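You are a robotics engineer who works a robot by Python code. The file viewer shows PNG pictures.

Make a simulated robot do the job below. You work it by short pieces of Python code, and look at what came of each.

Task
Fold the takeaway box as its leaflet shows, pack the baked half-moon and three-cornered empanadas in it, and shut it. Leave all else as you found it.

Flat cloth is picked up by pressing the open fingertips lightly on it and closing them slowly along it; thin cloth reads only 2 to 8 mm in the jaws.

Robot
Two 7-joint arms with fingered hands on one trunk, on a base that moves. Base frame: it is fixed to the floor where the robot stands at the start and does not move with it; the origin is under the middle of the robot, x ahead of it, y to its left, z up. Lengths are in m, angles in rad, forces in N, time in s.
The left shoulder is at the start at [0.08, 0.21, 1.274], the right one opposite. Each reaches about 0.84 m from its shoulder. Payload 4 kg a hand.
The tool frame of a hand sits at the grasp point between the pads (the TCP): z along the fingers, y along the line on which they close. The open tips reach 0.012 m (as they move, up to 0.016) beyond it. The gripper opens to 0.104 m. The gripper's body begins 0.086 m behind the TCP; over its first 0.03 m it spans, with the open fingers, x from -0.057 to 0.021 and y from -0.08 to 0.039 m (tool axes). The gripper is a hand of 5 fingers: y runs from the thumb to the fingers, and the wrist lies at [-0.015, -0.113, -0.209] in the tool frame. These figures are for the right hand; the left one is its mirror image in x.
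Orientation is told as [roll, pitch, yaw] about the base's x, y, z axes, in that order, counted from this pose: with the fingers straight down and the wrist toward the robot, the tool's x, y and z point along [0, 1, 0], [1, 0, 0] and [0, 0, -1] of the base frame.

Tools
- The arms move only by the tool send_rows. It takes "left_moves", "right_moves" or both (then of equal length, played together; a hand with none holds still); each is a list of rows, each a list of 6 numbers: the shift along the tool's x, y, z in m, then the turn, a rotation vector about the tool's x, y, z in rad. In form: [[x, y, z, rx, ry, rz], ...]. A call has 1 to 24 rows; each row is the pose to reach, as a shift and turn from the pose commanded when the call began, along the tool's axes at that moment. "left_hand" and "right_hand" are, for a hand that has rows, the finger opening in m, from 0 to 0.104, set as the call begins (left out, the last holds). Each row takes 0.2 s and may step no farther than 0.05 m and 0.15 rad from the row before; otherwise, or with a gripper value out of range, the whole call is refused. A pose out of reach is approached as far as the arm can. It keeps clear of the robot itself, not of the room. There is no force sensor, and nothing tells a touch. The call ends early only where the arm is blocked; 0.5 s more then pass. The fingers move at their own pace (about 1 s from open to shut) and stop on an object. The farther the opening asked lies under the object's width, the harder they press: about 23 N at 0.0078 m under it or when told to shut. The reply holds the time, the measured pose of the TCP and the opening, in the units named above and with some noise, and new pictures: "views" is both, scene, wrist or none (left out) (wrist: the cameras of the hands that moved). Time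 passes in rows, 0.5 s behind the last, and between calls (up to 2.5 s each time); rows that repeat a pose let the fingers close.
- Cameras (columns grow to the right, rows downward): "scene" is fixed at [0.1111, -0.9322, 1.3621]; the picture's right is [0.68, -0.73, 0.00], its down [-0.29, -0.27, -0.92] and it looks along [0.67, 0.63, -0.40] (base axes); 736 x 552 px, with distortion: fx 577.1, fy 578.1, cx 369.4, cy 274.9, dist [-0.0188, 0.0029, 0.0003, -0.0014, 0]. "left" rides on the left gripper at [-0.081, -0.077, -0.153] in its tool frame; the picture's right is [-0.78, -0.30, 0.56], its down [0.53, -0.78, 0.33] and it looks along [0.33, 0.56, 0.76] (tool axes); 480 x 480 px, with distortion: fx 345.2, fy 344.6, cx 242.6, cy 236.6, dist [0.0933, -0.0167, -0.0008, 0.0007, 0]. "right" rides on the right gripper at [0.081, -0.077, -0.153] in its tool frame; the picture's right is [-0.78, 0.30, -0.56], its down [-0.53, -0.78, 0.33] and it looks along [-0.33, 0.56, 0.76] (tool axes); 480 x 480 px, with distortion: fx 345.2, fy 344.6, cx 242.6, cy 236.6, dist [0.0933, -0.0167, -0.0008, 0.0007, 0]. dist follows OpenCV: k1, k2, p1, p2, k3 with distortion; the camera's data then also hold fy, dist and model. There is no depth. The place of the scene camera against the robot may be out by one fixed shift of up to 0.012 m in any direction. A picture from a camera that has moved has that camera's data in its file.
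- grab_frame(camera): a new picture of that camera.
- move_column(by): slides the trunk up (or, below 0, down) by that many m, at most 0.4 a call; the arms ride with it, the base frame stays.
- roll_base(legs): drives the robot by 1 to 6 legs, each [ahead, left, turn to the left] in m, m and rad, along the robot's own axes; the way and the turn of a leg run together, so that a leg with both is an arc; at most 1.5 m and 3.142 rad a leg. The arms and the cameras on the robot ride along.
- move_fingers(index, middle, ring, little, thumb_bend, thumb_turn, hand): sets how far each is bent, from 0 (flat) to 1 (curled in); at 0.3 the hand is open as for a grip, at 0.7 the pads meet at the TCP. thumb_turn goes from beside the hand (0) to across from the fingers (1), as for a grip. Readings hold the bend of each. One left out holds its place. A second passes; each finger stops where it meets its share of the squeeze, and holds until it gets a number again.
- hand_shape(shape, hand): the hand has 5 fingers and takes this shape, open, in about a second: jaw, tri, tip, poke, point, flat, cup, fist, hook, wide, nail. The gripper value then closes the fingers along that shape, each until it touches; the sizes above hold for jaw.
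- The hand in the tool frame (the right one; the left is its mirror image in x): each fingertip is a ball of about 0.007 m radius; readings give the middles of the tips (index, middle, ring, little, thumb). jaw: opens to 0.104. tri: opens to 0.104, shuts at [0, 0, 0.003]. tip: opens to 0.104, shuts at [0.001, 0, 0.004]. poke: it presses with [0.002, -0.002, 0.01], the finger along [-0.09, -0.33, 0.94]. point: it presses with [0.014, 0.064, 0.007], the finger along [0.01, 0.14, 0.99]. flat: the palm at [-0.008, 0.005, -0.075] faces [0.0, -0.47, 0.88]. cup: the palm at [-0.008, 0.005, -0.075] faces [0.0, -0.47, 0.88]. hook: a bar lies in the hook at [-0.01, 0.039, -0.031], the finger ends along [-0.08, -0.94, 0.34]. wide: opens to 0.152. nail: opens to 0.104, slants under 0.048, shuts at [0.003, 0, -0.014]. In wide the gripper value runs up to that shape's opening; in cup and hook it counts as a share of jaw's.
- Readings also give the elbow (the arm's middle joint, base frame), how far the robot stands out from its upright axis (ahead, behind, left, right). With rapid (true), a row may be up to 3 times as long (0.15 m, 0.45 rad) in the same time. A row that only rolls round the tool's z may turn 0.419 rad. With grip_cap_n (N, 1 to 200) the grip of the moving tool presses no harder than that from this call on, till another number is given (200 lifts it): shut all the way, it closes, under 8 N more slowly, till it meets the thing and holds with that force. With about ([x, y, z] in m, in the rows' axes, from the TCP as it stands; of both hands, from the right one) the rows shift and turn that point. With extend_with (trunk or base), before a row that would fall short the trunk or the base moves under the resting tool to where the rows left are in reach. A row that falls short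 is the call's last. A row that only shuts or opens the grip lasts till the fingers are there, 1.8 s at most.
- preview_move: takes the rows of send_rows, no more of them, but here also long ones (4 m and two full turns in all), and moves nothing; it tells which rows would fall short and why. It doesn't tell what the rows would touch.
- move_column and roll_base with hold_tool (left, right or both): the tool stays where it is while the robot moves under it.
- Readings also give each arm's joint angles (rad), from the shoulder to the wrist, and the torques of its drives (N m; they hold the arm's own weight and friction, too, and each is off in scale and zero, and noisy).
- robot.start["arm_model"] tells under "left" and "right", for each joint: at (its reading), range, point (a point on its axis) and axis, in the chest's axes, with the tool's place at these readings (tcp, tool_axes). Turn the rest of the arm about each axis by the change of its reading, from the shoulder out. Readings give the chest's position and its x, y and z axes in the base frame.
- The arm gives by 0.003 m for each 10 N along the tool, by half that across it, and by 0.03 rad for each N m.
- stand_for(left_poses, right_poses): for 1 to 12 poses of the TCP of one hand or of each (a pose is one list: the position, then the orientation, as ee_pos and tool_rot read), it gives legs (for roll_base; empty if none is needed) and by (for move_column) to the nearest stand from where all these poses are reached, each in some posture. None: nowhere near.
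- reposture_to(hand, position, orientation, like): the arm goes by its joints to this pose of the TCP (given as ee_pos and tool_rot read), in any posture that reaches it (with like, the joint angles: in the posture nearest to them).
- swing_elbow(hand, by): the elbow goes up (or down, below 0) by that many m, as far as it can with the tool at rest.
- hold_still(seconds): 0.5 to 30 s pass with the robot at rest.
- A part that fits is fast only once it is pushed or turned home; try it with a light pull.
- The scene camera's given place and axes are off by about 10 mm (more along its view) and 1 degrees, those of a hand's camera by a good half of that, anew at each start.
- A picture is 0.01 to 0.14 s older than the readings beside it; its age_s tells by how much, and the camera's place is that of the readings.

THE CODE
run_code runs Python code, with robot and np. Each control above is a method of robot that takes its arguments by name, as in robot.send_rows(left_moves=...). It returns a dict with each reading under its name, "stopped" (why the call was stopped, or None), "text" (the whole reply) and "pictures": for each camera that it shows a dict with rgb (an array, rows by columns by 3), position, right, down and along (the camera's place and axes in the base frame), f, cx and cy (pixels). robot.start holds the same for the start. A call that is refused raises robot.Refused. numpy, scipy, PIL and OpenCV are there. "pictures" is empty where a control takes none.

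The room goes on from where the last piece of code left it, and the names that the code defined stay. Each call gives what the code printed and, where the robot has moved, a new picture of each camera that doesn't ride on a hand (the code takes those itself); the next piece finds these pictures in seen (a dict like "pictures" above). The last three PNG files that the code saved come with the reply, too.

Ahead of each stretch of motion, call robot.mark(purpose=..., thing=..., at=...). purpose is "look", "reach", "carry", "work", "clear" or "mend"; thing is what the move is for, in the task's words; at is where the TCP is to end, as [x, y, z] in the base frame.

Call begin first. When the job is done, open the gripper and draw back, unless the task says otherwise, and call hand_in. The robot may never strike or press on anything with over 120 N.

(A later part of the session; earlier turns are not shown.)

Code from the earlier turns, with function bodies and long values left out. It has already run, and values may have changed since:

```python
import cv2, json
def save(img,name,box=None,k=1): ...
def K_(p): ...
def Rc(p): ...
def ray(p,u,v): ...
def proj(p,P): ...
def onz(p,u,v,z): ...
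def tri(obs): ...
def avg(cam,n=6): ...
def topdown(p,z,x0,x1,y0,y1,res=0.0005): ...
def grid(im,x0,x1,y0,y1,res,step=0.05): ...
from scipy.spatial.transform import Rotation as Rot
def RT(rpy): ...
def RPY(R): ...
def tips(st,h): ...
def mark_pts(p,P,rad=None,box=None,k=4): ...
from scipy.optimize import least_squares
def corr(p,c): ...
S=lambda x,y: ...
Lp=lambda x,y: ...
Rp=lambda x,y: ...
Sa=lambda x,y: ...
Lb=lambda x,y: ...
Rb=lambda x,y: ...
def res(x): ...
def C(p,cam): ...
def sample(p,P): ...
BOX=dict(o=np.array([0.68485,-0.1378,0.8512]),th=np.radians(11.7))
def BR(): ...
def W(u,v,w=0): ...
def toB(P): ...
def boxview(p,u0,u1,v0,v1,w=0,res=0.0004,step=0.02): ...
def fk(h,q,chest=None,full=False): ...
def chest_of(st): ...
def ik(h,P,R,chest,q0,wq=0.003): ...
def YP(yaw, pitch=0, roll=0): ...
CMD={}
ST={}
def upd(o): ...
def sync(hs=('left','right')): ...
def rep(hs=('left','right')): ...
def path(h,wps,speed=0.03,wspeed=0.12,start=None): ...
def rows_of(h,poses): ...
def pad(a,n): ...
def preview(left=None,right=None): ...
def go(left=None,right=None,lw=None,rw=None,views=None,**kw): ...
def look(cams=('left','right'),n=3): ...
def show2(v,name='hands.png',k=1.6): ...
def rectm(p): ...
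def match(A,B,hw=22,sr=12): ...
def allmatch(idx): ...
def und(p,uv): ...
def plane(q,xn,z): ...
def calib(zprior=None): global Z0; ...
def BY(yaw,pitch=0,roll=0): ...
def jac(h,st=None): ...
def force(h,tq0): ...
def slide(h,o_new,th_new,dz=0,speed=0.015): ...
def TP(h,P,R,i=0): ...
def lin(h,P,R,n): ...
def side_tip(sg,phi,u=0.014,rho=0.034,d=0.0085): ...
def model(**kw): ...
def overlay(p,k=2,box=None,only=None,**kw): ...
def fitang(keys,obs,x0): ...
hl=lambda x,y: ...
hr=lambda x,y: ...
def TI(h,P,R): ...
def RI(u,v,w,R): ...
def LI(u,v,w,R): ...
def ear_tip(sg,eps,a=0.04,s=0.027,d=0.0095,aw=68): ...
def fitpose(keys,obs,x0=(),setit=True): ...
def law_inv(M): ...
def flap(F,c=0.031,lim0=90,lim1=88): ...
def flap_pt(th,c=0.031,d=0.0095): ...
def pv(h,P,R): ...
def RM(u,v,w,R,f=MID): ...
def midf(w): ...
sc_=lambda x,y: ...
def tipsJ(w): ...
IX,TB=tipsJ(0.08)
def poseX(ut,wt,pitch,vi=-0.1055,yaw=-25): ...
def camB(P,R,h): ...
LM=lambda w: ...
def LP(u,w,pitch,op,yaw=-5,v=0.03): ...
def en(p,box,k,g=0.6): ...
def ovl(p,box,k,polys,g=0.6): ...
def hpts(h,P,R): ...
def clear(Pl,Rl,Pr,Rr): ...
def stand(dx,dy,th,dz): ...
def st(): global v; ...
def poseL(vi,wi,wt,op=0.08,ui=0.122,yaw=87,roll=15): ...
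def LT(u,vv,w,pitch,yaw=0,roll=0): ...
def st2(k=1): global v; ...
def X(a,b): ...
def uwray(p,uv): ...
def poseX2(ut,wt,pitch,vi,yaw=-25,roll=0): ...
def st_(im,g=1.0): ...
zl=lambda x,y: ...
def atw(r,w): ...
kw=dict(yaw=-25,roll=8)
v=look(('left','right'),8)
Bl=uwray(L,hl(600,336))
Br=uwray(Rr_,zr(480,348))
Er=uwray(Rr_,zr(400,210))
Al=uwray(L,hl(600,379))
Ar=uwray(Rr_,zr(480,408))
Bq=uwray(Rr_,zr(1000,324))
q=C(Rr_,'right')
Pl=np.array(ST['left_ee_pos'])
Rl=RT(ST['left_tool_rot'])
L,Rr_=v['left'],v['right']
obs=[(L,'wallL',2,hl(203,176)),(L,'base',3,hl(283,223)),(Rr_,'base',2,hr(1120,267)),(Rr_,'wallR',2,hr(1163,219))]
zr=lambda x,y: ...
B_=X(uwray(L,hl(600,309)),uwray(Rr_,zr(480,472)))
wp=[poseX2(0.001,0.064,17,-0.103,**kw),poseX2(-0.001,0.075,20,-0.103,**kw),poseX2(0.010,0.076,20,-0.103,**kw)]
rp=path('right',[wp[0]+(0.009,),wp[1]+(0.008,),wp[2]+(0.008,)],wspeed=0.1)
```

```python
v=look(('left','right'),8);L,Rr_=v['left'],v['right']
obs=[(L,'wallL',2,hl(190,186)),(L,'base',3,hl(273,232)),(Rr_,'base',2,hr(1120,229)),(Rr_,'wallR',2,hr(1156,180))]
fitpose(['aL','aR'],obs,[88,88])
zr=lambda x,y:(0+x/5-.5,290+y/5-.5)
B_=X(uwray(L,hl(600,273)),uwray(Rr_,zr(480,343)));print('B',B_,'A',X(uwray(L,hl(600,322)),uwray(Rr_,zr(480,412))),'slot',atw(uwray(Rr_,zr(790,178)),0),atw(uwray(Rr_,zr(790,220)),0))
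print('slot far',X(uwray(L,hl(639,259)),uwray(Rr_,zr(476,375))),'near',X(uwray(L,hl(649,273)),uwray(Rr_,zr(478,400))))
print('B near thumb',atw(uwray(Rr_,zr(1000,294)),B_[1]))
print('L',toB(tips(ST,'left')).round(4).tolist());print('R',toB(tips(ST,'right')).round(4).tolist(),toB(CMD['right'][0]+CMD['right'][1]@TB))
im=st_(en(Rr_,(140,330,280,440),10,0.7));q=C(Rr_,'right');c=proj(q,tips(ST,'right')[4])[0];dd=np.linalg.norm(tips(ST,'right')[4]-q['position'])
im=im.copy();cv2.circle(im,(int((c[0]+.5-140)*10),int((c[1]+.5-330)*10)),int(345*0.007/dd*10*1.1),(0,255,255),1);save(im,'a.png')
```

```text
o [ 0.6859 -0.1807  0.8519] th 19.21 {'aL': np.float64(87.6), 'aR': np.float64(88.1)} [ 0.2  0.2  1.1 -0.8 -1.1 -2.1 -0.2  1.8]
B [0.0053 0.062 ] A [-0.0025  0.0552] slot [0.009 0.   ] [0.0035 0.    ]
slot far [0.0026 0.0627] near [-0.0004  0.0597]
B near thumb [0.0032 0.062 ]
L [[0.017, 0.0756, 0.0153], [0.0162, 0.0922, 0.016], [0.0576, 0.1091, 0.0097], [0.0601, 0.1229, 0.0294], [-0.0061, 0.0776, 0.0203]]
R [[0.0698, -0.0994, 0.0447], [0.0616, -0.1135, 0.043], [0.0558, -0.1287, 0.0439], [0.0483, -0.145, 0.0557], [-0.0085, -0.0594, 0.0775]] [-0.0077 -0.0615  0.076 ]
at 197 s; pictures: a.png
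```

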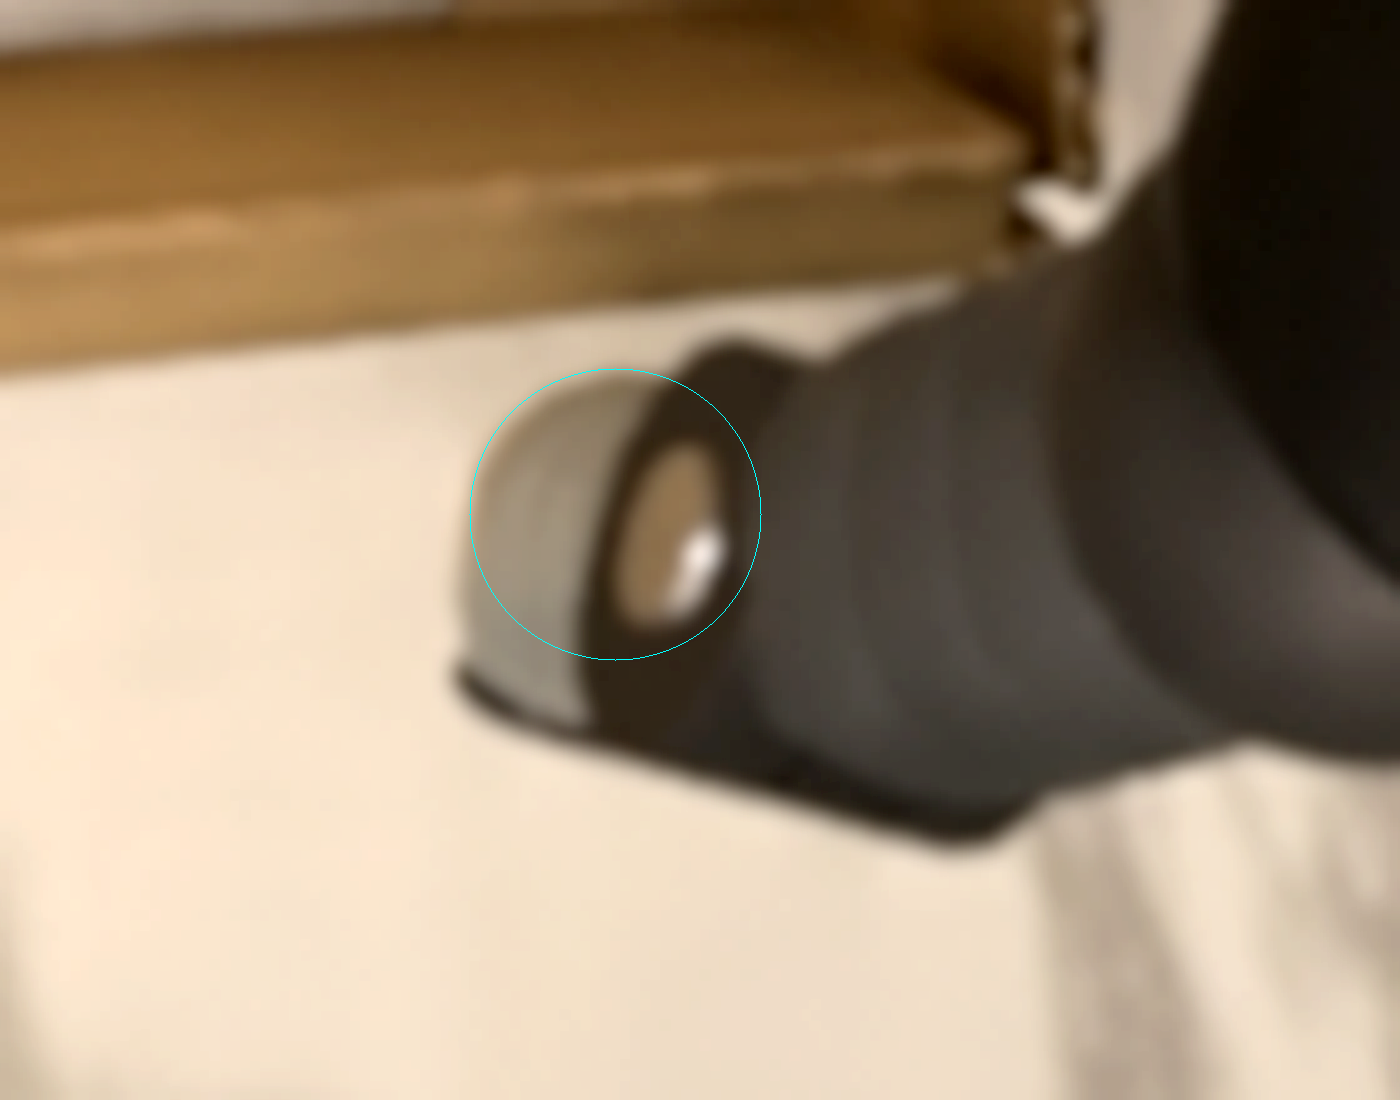

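```python
im=st_(en(Rr_,(190,90,370,400),4,0.7)).copy()
for t in tips(ST,'right'):
    c=proj(q,t)[0];dd=np.linalg.norm(t-q['position']);cv2.circle(im,(int((c[0]+.5-190)*4),int((c[1]+.5-90)*4)),int(345*0.007/dd*4),(0,255,255),1)
save(im,'a.png');s=look(('scene',),4)['scene'];save(en(s,(215,250,435,370),6,0.7),'s.png')
save(np.hstack([overlay(L,1.6,only=['base','wallL','wallR','back','lid','slot-1']),overlay(Rr_,1.6,only=['base','wallL','wallR','back','lid','slot-1'])]),'o.png')
```

```text
at 197 s; pictures: a.png, s.png, o.png
```

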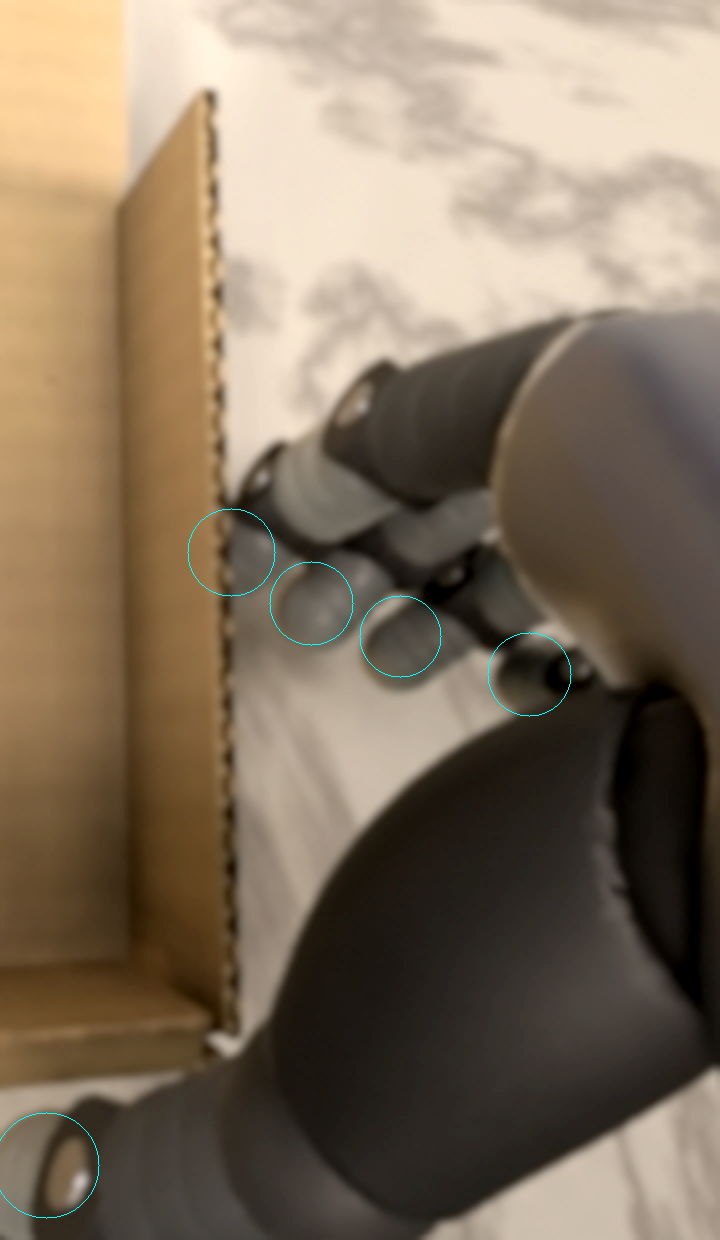

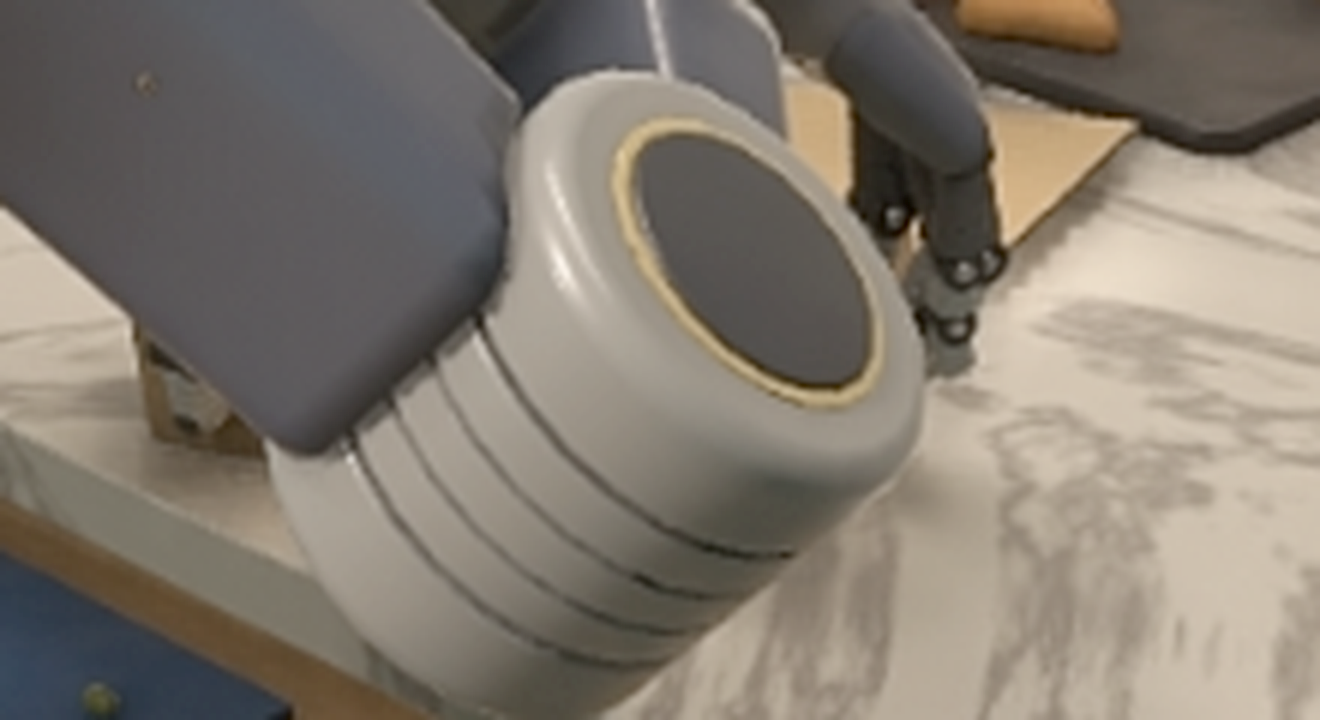

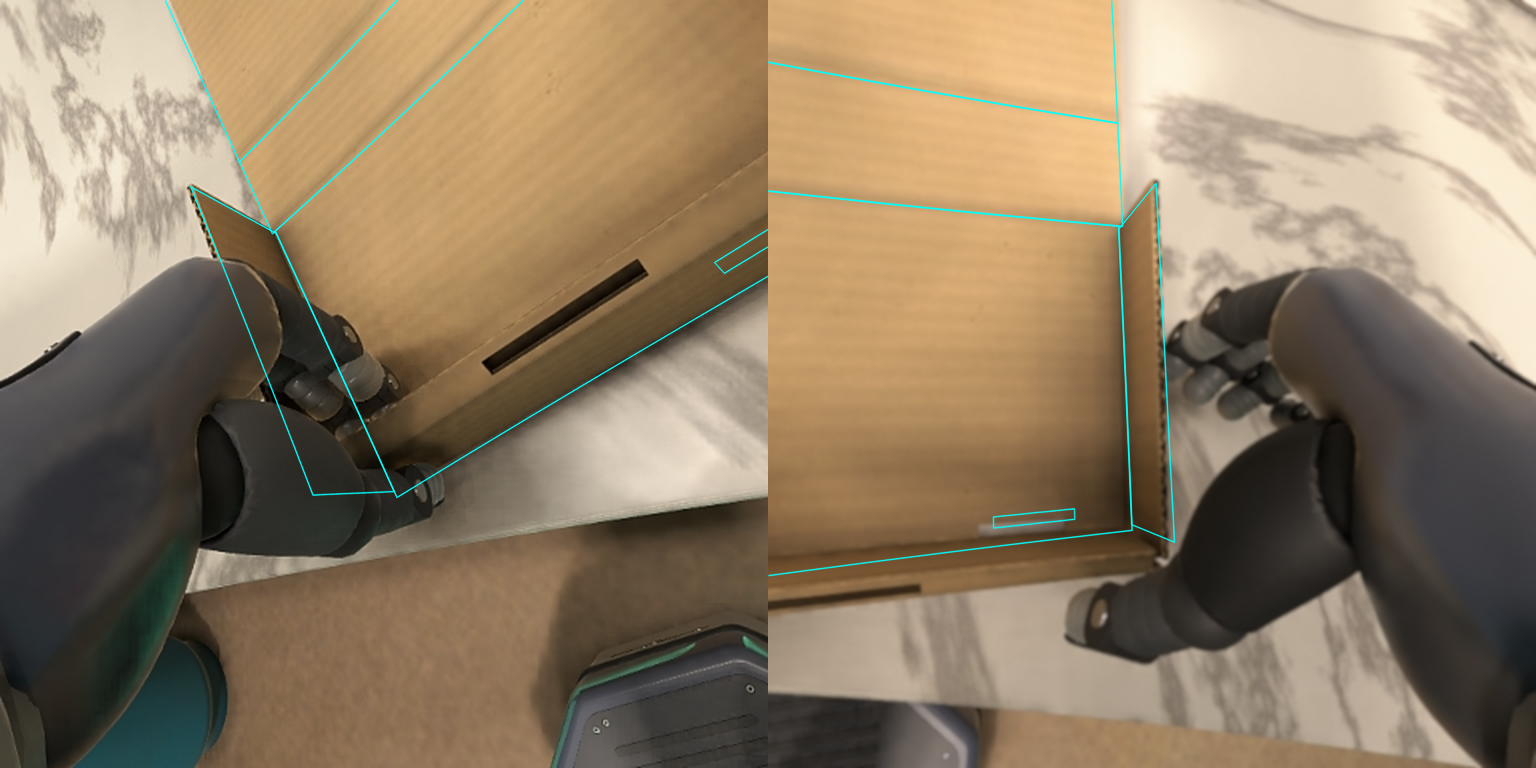

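```python
def fit6(pts,extra=None,show=True):
    o0=BOX['o'].copy();R0b=BR()
    def f(x):
        R=Rot.from_rotvec(x[3:6]).as_matrix()@R0b
        return np.concatenate([proj(C(p,p['cam']),o0+x[:3]+R@np.array(b))[0]-np.array(uv) for p,b,uv in pts])
    so=least_squares(f,np.zeros(6),x_scale=[.001]*3+[.01]*3);x=so.x;R=Rot.from_rotvec(x[3:6]).as_matrix()@R0b
    if show: print('o',(o0+x[:3]).round(4),'ypr',Rot.from_matrix(R).as_euler('ZYX',degrees=True).round(1),so.fun.round(1))
    return o0+x[:3],R
pts=[(L,[0.142,0.0975,0.0495],hl(190,186)),(L,[0.1435,0.096,0],hl(273,232)),(Rr_,[0.1435,-0.096,0],hr(1120,229)),(Rr_,[0.142,-0.0975,0.0495],hr(1156,180)),(Rr_,[0.0025,-0.0975,0.0495],hr(1165,556)),
(Rr_,[0.012,-0.036,0],zr(657,188)),(Rr_,[0.012,-0.07,0],zr(926,170)),(L,[0.0065,-0.021,0.0555],hl(639,259)),(L,[0.0065,0.021,0.0555],hl(482,362)),(Rr_,[0.0065,-0.021,0.0555],zr(476,375))]
o6,R6=fit6(pts)
print('tips R',((tips(ST,'right')-o6)@R6).round(4).tolist());print('tips L',((tips(ST,'left')-o6)@R6).round(4).tolist())
print('corner heights',[(round((o6+R6@np.array(b))[2]-0.8519,4)) for b in([0,.096,0],[0,-.096,0],[.1435,.096,0],[.1435,-.096,0])])
```

```text
o [ 0.6826 -0.1765  0.8553] ypr [17.6 -0.5 -2.9] [-2.7  2.8 -0.1 -0.7  0.7 -1.2 -1.   1.8 -1.5  3.8  1.8  1.3  1.   1.  -1.5  0.4  0.4 -1.2  2.4 -4.4]
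tips R [[0.0747, -0.1044, 0.0356], [0.0668, -0.1186, 0.0331], [0.0615, -0.134, 0.0334], [0.0545, -0.1511, 0.0443], [-0.0044, -0.0683, 0.0708]]
tips L [[0.0168, 0.0703, 0.0152], [0.0156, 0.0868, 0.0168], [0.0565, 0.1052, 0.0111], [0.0588, 0.118, 0.0314], [-0.0062, 0.0714, 0.0206]]
corner heights [np.float64(-0.0014), np.float64(0.0082), np.float64(-0.0002), np.float64(0.0094)]
at 197 s; pictures: none, as the robot has not moved
```

```python
BOX['o']=np.array([o6[0],o6[1],0.8519]);BOX['th']=np.radians(17.6)
print('R',toB(tips(ST,'right')).round(4).tolist())
wp=[poseX2(-0.004,0.075,20,-0.108,yaw=-28,roll=8),poseX2(0.012,0.073,19,-0.108,yaw=-26,roll=8)]
rp=path('right',[wp[0]+(0.004,),wp[1]+(0.008,)],wspeed=0.1)
robot.mark(purpose='mend',thing='box inner wall tabs',at=[float(x) for x in wp[1][0]])
o=go(right=rp);rep();st2(0);print(ST['left_fingertips'],ST['right_fingertips'][4])
save(st_(en(v['right'],(0,290,280,440),5,0.7)),'a.png')
```

```text
R [[0.0744, -0.1025, 0.0447], [0.0666, -0.1168, 0.0429], [0.0613, -0.1321, 0.0439], [0.0542, -0.1486, 0.0557], [-0.005, -0.0647, 0.0775]]
left pos [ 0.6608 -0.104   0.874 ] box [0.0011 0.0757 0.0221] err mm [-0.6 -0.4 -0.3] rot err [-0.002  0.002  0.004] w 0.0086 
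   bend [0.63, 0.66, 0.33, 0.31, 0.76, 1.0] q [-0.049, 1.122, -1.66, 1.349, 0.684, -1.382, 1.59] tq [-0.88, 11.82, 4.71, 2.21, -0.52, 0.29, -0.07]
right pos [ 0.7613 -0.2491  0.9131] box [ 0.053  -0.093   0.0612] err mm [0.1 2.  1.1] rot err [-0.    -0.004  0.007] w 0.0788 
   bend [0.39, 0.39, 0.39, 0.4, 0.4, 0.98] q [1.03, 0.85, -1.339, 1.599, 0.679, -1.457, 0.885] tq [-1.08, 10.41, 4.41, 4.25, -0.02, 0.9, -0.1]
L [[0.0166, 0.0697, 0.0154], [0.0148, 0.0876, 0.0169], [0.055, 0.1054, 0.0095], [0.0585, 0.1198, 0.0297], [-0.0063, 0.0726, 0.0204]]
R [[0.0947, -0.1067, 0.0431], [0.0869, -0.1208, 0.041], [0.0824, -0.1364, 0.042], [0.076, -0.1532, 0.0538], [0.0121, -0.0724, 0.074]]
[[-0.0063, 0.0164, 0.0036], [0.0116, 0.0147, 0.0024], [0.0286, 0.0559, 0.0018], [0.0429, 0.0557, -0.0187], [-0.0029, -0.007, 0.0031]] [0.0006, -0.0475, 0.0028]
at 199 s; pictures: scene, hands.png, a.png
```

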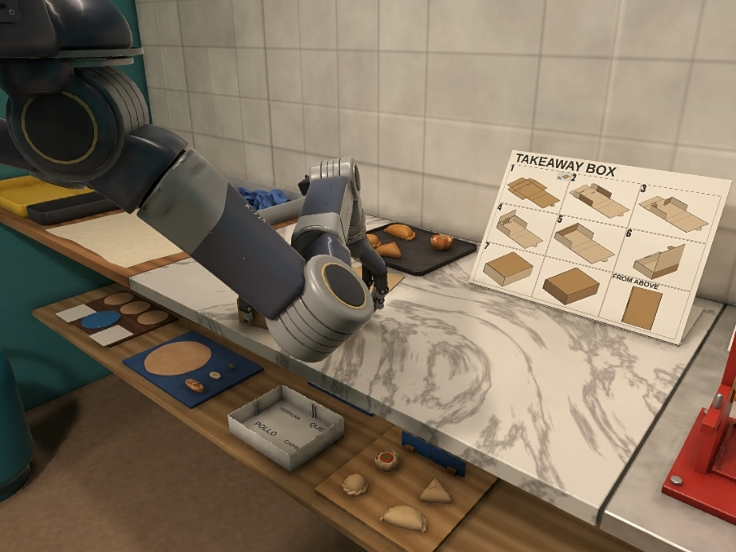

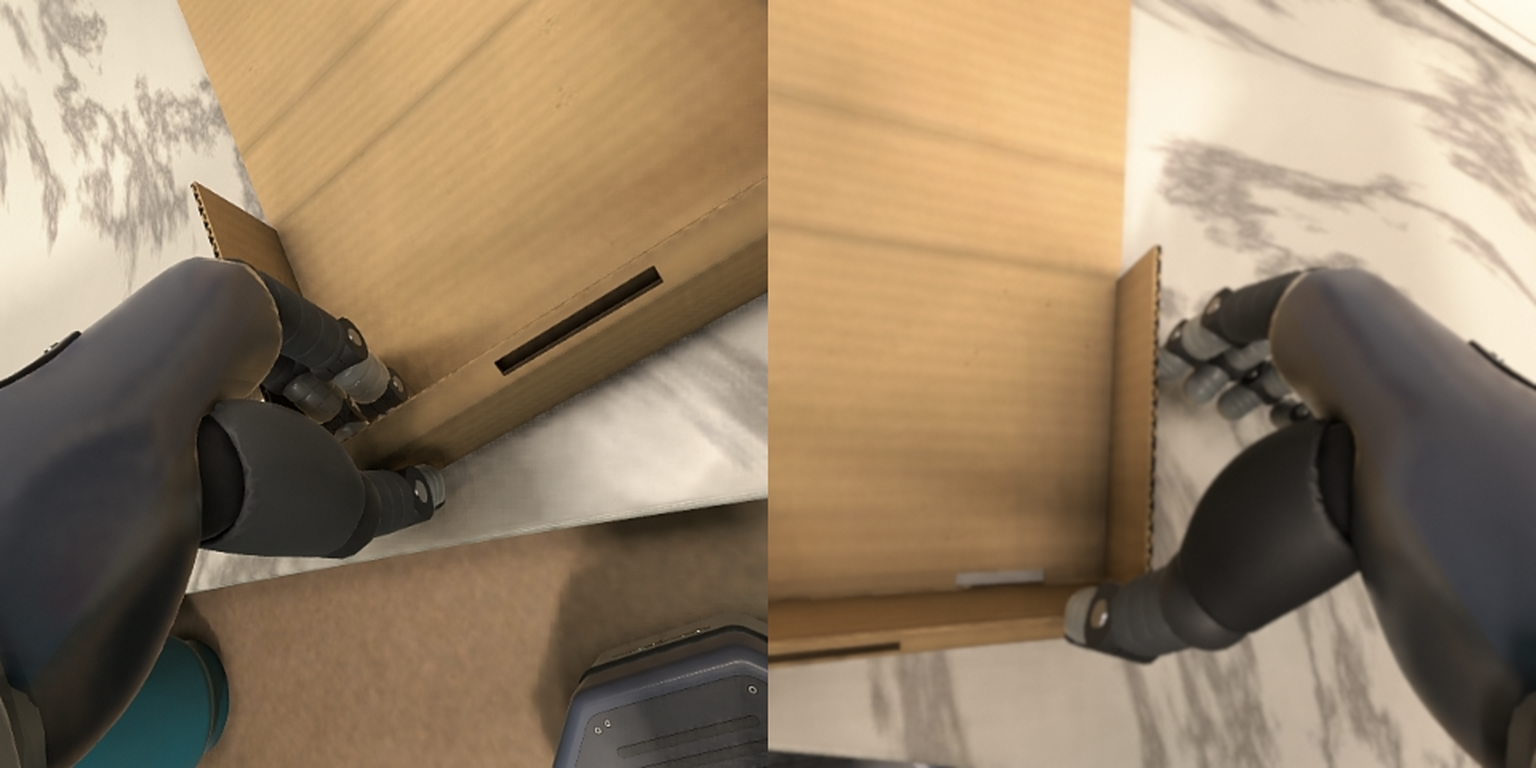

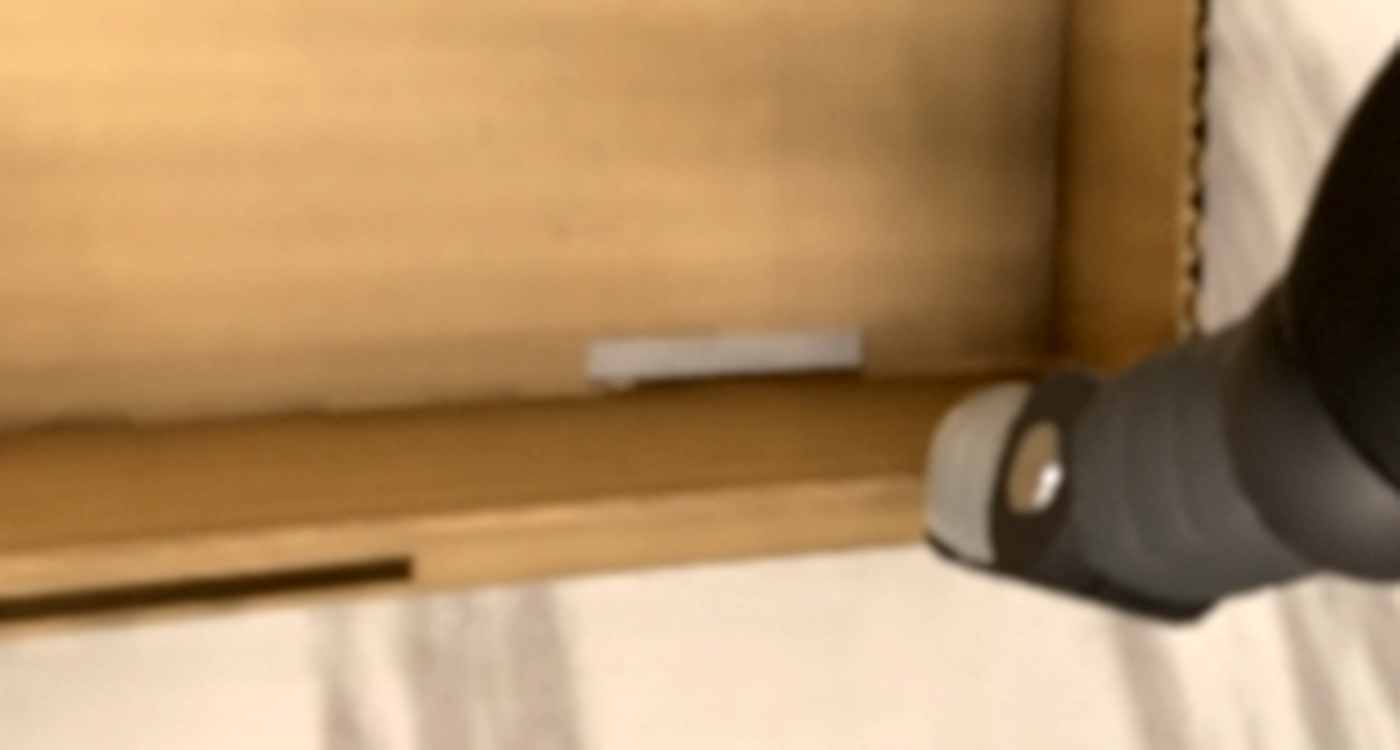

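```python
v=look(('left','right'),8);L,Rr_=v['left'],v['right']
pts=[(L,[0.142,0.0975,0.0495],hl(194,184)),(L,[0.1435,0.096,0],hl(276,231)),(Rr_,[0.1435,-0.096,0],hr(1118,281)),(Rr_,[0.142,-0.099,0.0495],hr(1158,246)),
(Rr_,[0.012,-0.036,0],zr(586,343)),(Rr_,[0.012,-0.07,0],zr(862,330)),(L,[0.0055,-0.021,0.0555],hl(654,266)),(L,[0.0055,0.021,0.0555],hl(494,361)),(Rr_,[0.0055,-0.021,0.0555],zr(411,556))]
o6,R6=fit6(pts);print('corner heights',[(round((o6+R6@np.array(b))[2]-0.8519,4)) for b in([0,.096,0],[0,-.096,0],[.1435,.096,0],[.1435,-.096,0])])
BOX['o']=np.array([o6[0],o6[1],0.8519]);BOX['th']=Rot.from_matrix(R6).as_euler('ZYX')[0]
B_=X(uwray(L,hl(600,279)),uwray(Rr_,zr(411,520)));print('B',B_,'A',X(uwray(L,hl(600,325)),uwray(Rr_,zr(411,594))),'slot',atw(uwray(Rr_,zr(720,336)),0),atw(uwray(Rr_,zr(720,376)),0))
print('B near thumb',atw(uwray(Rr_,zr(880,483)),B_[1]))
print('L',toB(tips(ST,'left')).round(4).tolist());print('R',toB(tips(ST,'right')).round(4).tolist(),toB(CMD['right'][0]+CMD['right'][1]@TB))
def vw(p,uv,w):
    o,d=ray(C(p,p['cam']),*uv);o=toB(o);d=d@BR();return o+d*(w-o[2])/d[2]
print('wall top',vw(Rr_,hr(1156,400),0.0495),vw(Rr_,hr(1149,560),0.0495))
```

```text
o [ 0.6813 -0.1757  0.849 ] ypr [17.3 -0.8 -0.5] [-0.9  1.  -0.1 -1.5 -0.7 -0.5 -0.5  1.8  1.9  0.8  0.5  0.5 -2.5 -0.1  1.4 -0.2  0.7 -0.1]
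corner heights [np.float64(-0.0037), np.float64(-0.002), np.float64(-0.0018), np.float64(-0.0002)]
B [0.0082 0.0539] A [0.     0.0481] slot [0.0129 0.    ] [0.008 0.   ]
B near thumb [0.0078 0.0539]
L [[0.0173, 0.0687, 0.0154], [0.0153, 0.0866, 0.0169], [0.0554, 0.1046, 0.0095], [0.0588, 0.119, 0.0297], [-0.0057, 0.0715, 0.0204]]
R [[0.0963, -0.1073, 0.0431], [0.0887, -0.1214, 0.041], [0.0842, -0.137, 0.042], [0.0779, -0.1538, 0.0538], [0.0136, -0.0734, 0.074]] [ 0.0135 -0.0758  0.073 ]
wall top [ 0.0817 -0.0997  0.0495] [ 0.0237 -0.0987  0.0495]
at 199 s; pictures: none, as the robot has not moved
```

```python
wp=[poseX2(0.0125,0.064,17,-0.1065,yaw=-26,roll=8),poseX2(0.0135,0.052,14,-0.105,yaw=-25,roll=8)]
rp=path('right',[wp[0]+(0.005,),wp[1]+(0.004,)],wspeed=0.1)
robot.mark(purpose='work',thing='box inner wall tabs',at=[float(x) for x in wp[1][0]])
o=go(right=rp);rep();st2(0);print(ST['left_fingertips'],ST['right_fingertips'][4])
save(st_(en(v['right'],(0,300,280,450),5,0.7)),'a.png')
```

```text
left pos [ 0.6597 -0.1057  0.8735] box [0.0001 0.0733 0.0216] err mm [-1.7 -2.1 -0.8] rot err [-0.002  0.002  0.004] w 0.0092 
   bend [0.62, 0.63, 0.3, 0.31, 0.76, 1.0] q [-0.049, 1.122, -1.66, 1.349, 0.684, -1.384, 1.592] tq [-0.8, 13.34, 5.64, 2.17, -0.83, 0.66, -0.07]
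right pos [ 0.761  -0.2467  0.9016] box [ 0.055  -0.0914  0.0497] err mm [-0.2  0.5  6.6] rot err [ 0.005  0.009 -0.001] w 0.0826 
   bend [0.39, 0.39, 0.39, 0.4, 0.38, 0.98] q [1.073, 0.815, -1.401, 1.634, 0.599, -1.384, 0.908] tq [-1.87, 6.46, 1.17, 2.01, 0.38, -0.05, -0.31]
L [[0.0157, 0.0674, 0.0149], [0.0142, 0.0858, 0.0151], [0.0578, 0.1043, 0.009], [0.0572, 0.1177, 0.0292], [-0.0085, 0.0701, 0.0187]]
R [[0.0983, -0.1046, 0.034], [0.0904, -0.1194, 0.0327], [0.086, -0.135, 0.0338], [0.0789, -0.1515, 0.0456], [0.01, -0.0686, 0.0599]]
[[-0.0063, 0.0164, 0.0036], [0.0121, 0.0154, 0.0036], [0.0295, 0.0598, 0.0011], [0.0429, 0.0557, -0.0187], [-0.003, -0.008, 0.0045]] [0.0012, -0.0514, 0.003]
at 200 s; pictures: scene, hands.png, a.png
```

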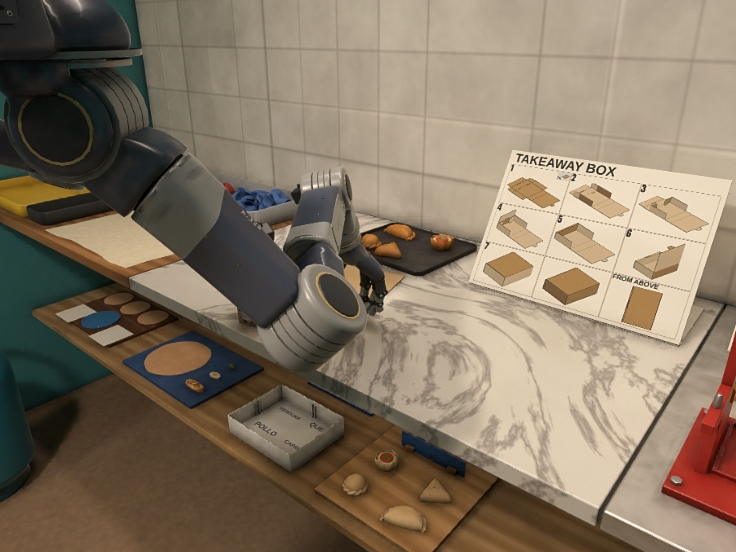

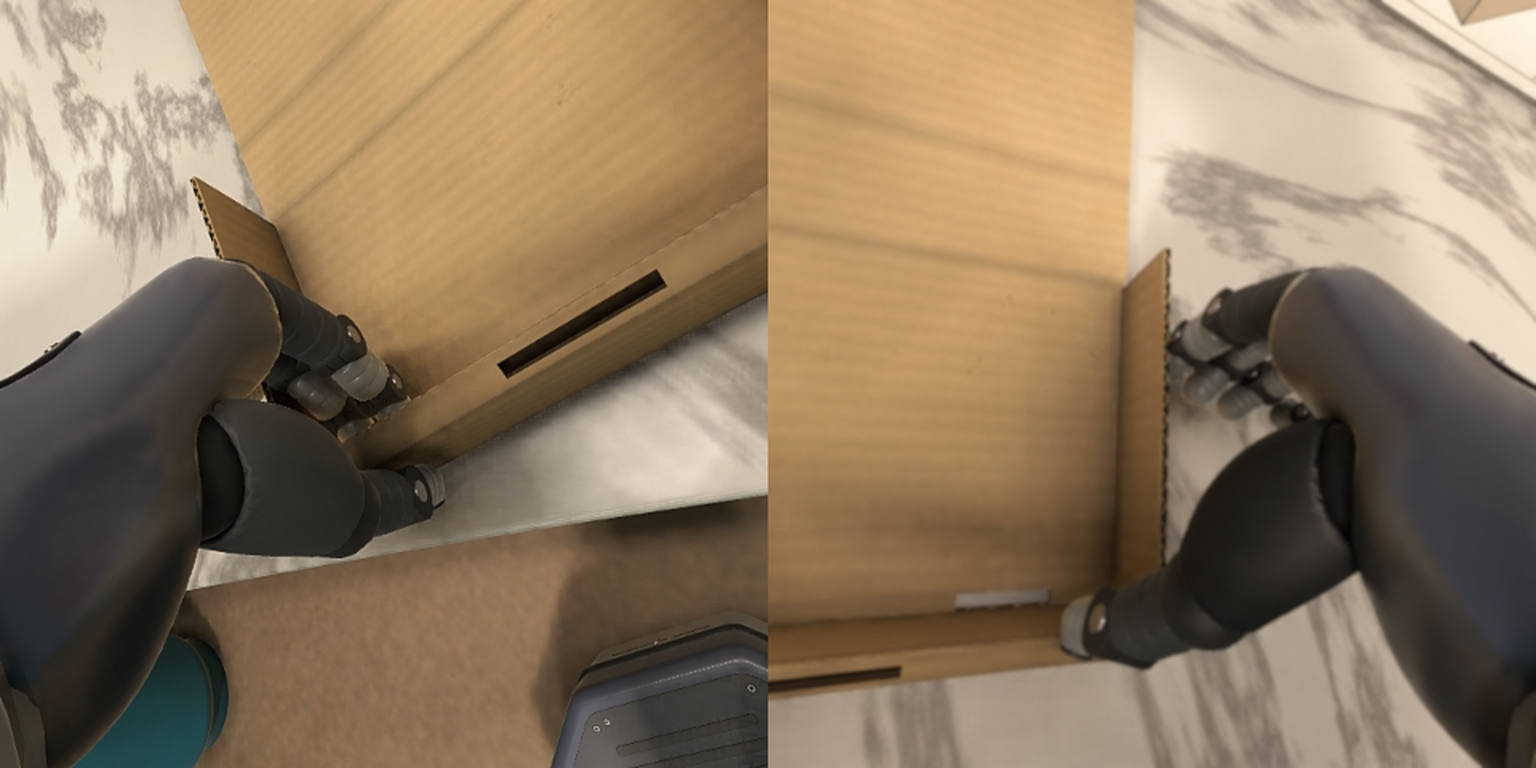

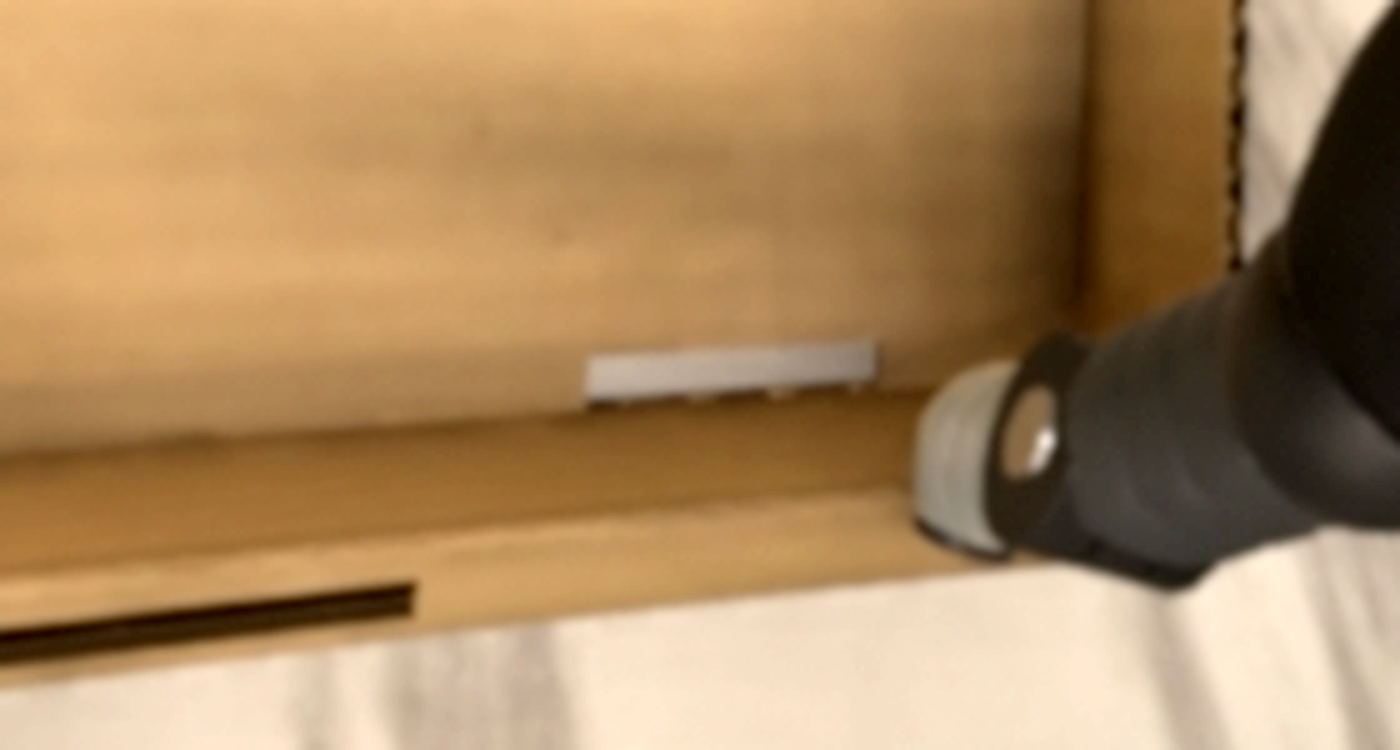

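```python
L,Rr_=v['left'],v['right'];zr=lambda x,y:(0+x/5-.5,300+y/5-.5)
B_=X(uwray(L,hl(600,284)),uwray(Rr_,zr(411,540)));print('B',B_,'A',X(uwray(L,hl(600,333)),uwray(Rr_,zr(411,640))),'slot',atw(uwray(Rr_,zr(720,349)),0),atw(uwray(Rr_,zr(720,393)),0),'E',atw(uwray(Rr_,zr(400,426)),0.004))
robot.mark(purpose='work',thing='box inner wall tabs',at=[float(x) for x in CMD['left'][0]])
upd(robot.move_fingers(hand='left',index=0.60,middle=0.605));rep();st2(0);print(ST['left_fingertips'],ST['right_fingertips'][4])
save(st_(en(v['right'],(0,300,280,450),5,0.7)),'a.png')
```

```text
B [0.0069 0.0573] A [-0.002   0.0522] slot [0.0114 0.    ] [0.0065 0.    ] E [0.0065 0.004 ]
left pos [ 0.6612 -0.104   0.8744] box [0.0021 0.0745 0.0225] err mm [-0.2 -0.4  0.1] rot err [-0.005  0.002  0.003] w 0.0113 
   bend [0.6, 0.63, 0.29, 0.31, 0.76, 1.0] q [-0.049, 1.122, -1.658, 1.346, 0.688, -1.381, 1.587] tq [-1.22, 13.64, 5.55, 2.12, -0.89, 0.4, -0.05]
right pos [ 0.7594 -0.2459  0.902 ] box [ 0.0537 -0.0902  0.0501] err mm [-1.8  1.3  7. ] rot err [0.006 0.014 0.001] w 0.077 
   bend [0.39, 0.39, 0.39, 0.4, 0.42, 0.99] q [1.072, 0.815, -1.401, 1.635, 0.6, -1.386, 0.909] tq [-0.39, 6.8, 1.4, 0.91, -0.59, 0.17, -0.41]
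L [[0.0209, 0.069, 0.0151], [0.0181, 0.0873, 0.0154], [0.0611, 0.1043, 0.0105], [0.0592, 0.1189, 0.0299], [-0.0057, 0.071, 0.0205]]
R [[0.097, -0.1027, 0.0345], [0.0891, -0.1181, 0.0328], [0.0847, -0.1337, 0.0339], [0.0777, -0.1502, 0.0457], [0.0122, -0.0701, 0.0597]]
[[-0.0059, 0.0198, 0.0037], [0.0124, 0.0174, 0.0037], [0.0284, 0.0609, 0.0001], [0.0429, 0.0557, -0.0187], [-0.0033, -0.0073, 0.0035]] [0.0004, -0.0471, 0.0026]
at 202 s; pictures: scene, hands.png, a.png
```

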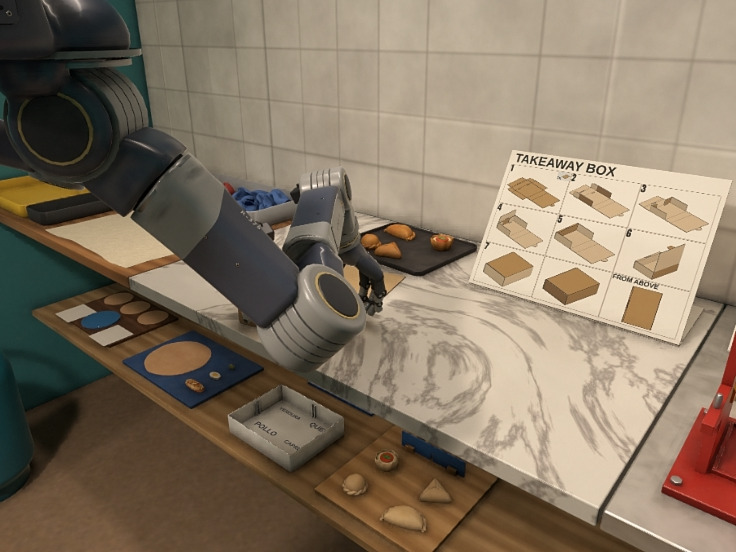

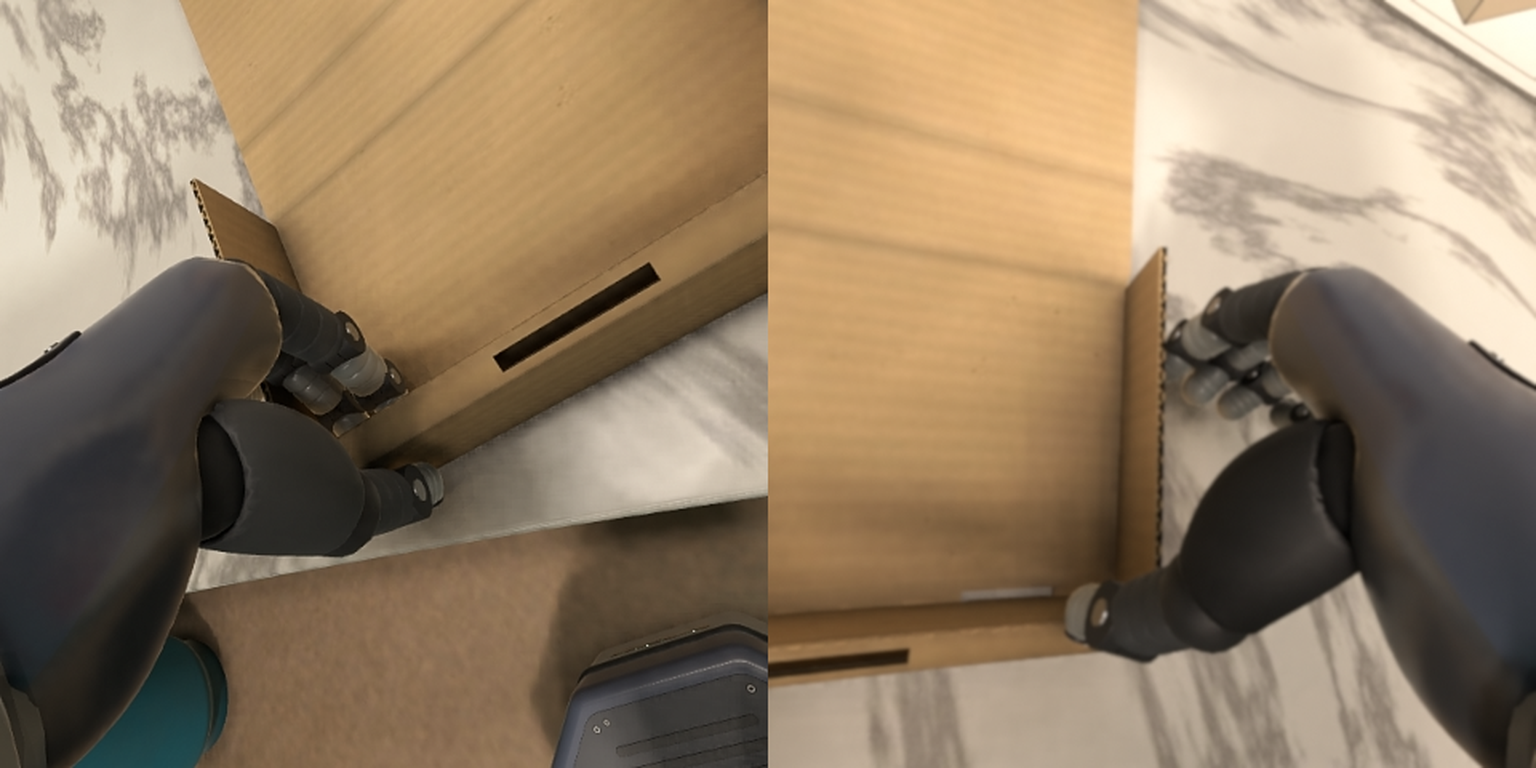

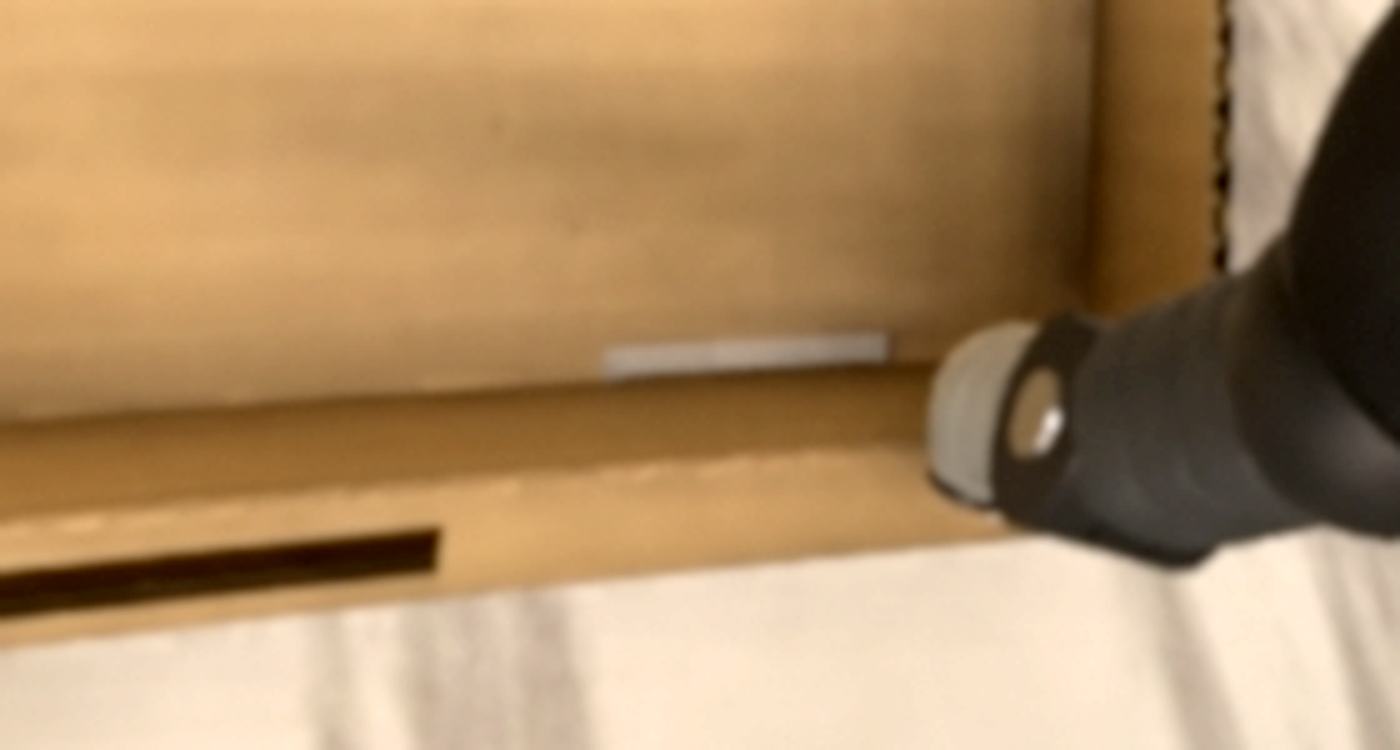

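```python
v=look(('left','right'),8);L,Rr_=v['left'],v['right']
def sect(yBl,yAl,Br,Ar,slotb,Eo):
    B_=X(uwray(L,hl(600,yBl)),uwray(Rr_,zr(*Br)));A_=X(uwray(L,hl(600,yAl)),uwray(Rr_,zr(*Ar)))
    print('B',B_,'A',A_,'strip',B_-A_,'slot back',atw(uwray(Rr_,zr(*slotb)),0),'E',atw(uwray(Rr_,zr(*Eo)),0.002))
sect(274,329,(440,487),(440,604),(740,340),(500,388))
print(X(uwray(L,hl(648,262)),uwray(Rr_,zr(440,526))),X(uwray(L,hl(660,279)),uwray(Rr_,zr(438,569))))
save(st_(en(L,(230,90,480,290),6,0.9)),'b.png');save(st_(en(Rr_,(90,345,210,425),12,0.7)),'a.png')
```

```text
B [0.0095 0.0556] A [-0.0009  0.0505] strip [0.0104 0.0051] slot back [0.0114 0.    ] E [0.0083 0.002 ]
[0.0061 0.0543] [0.002  0.0512]
at 202 s; pictures: b.png, a.png
```

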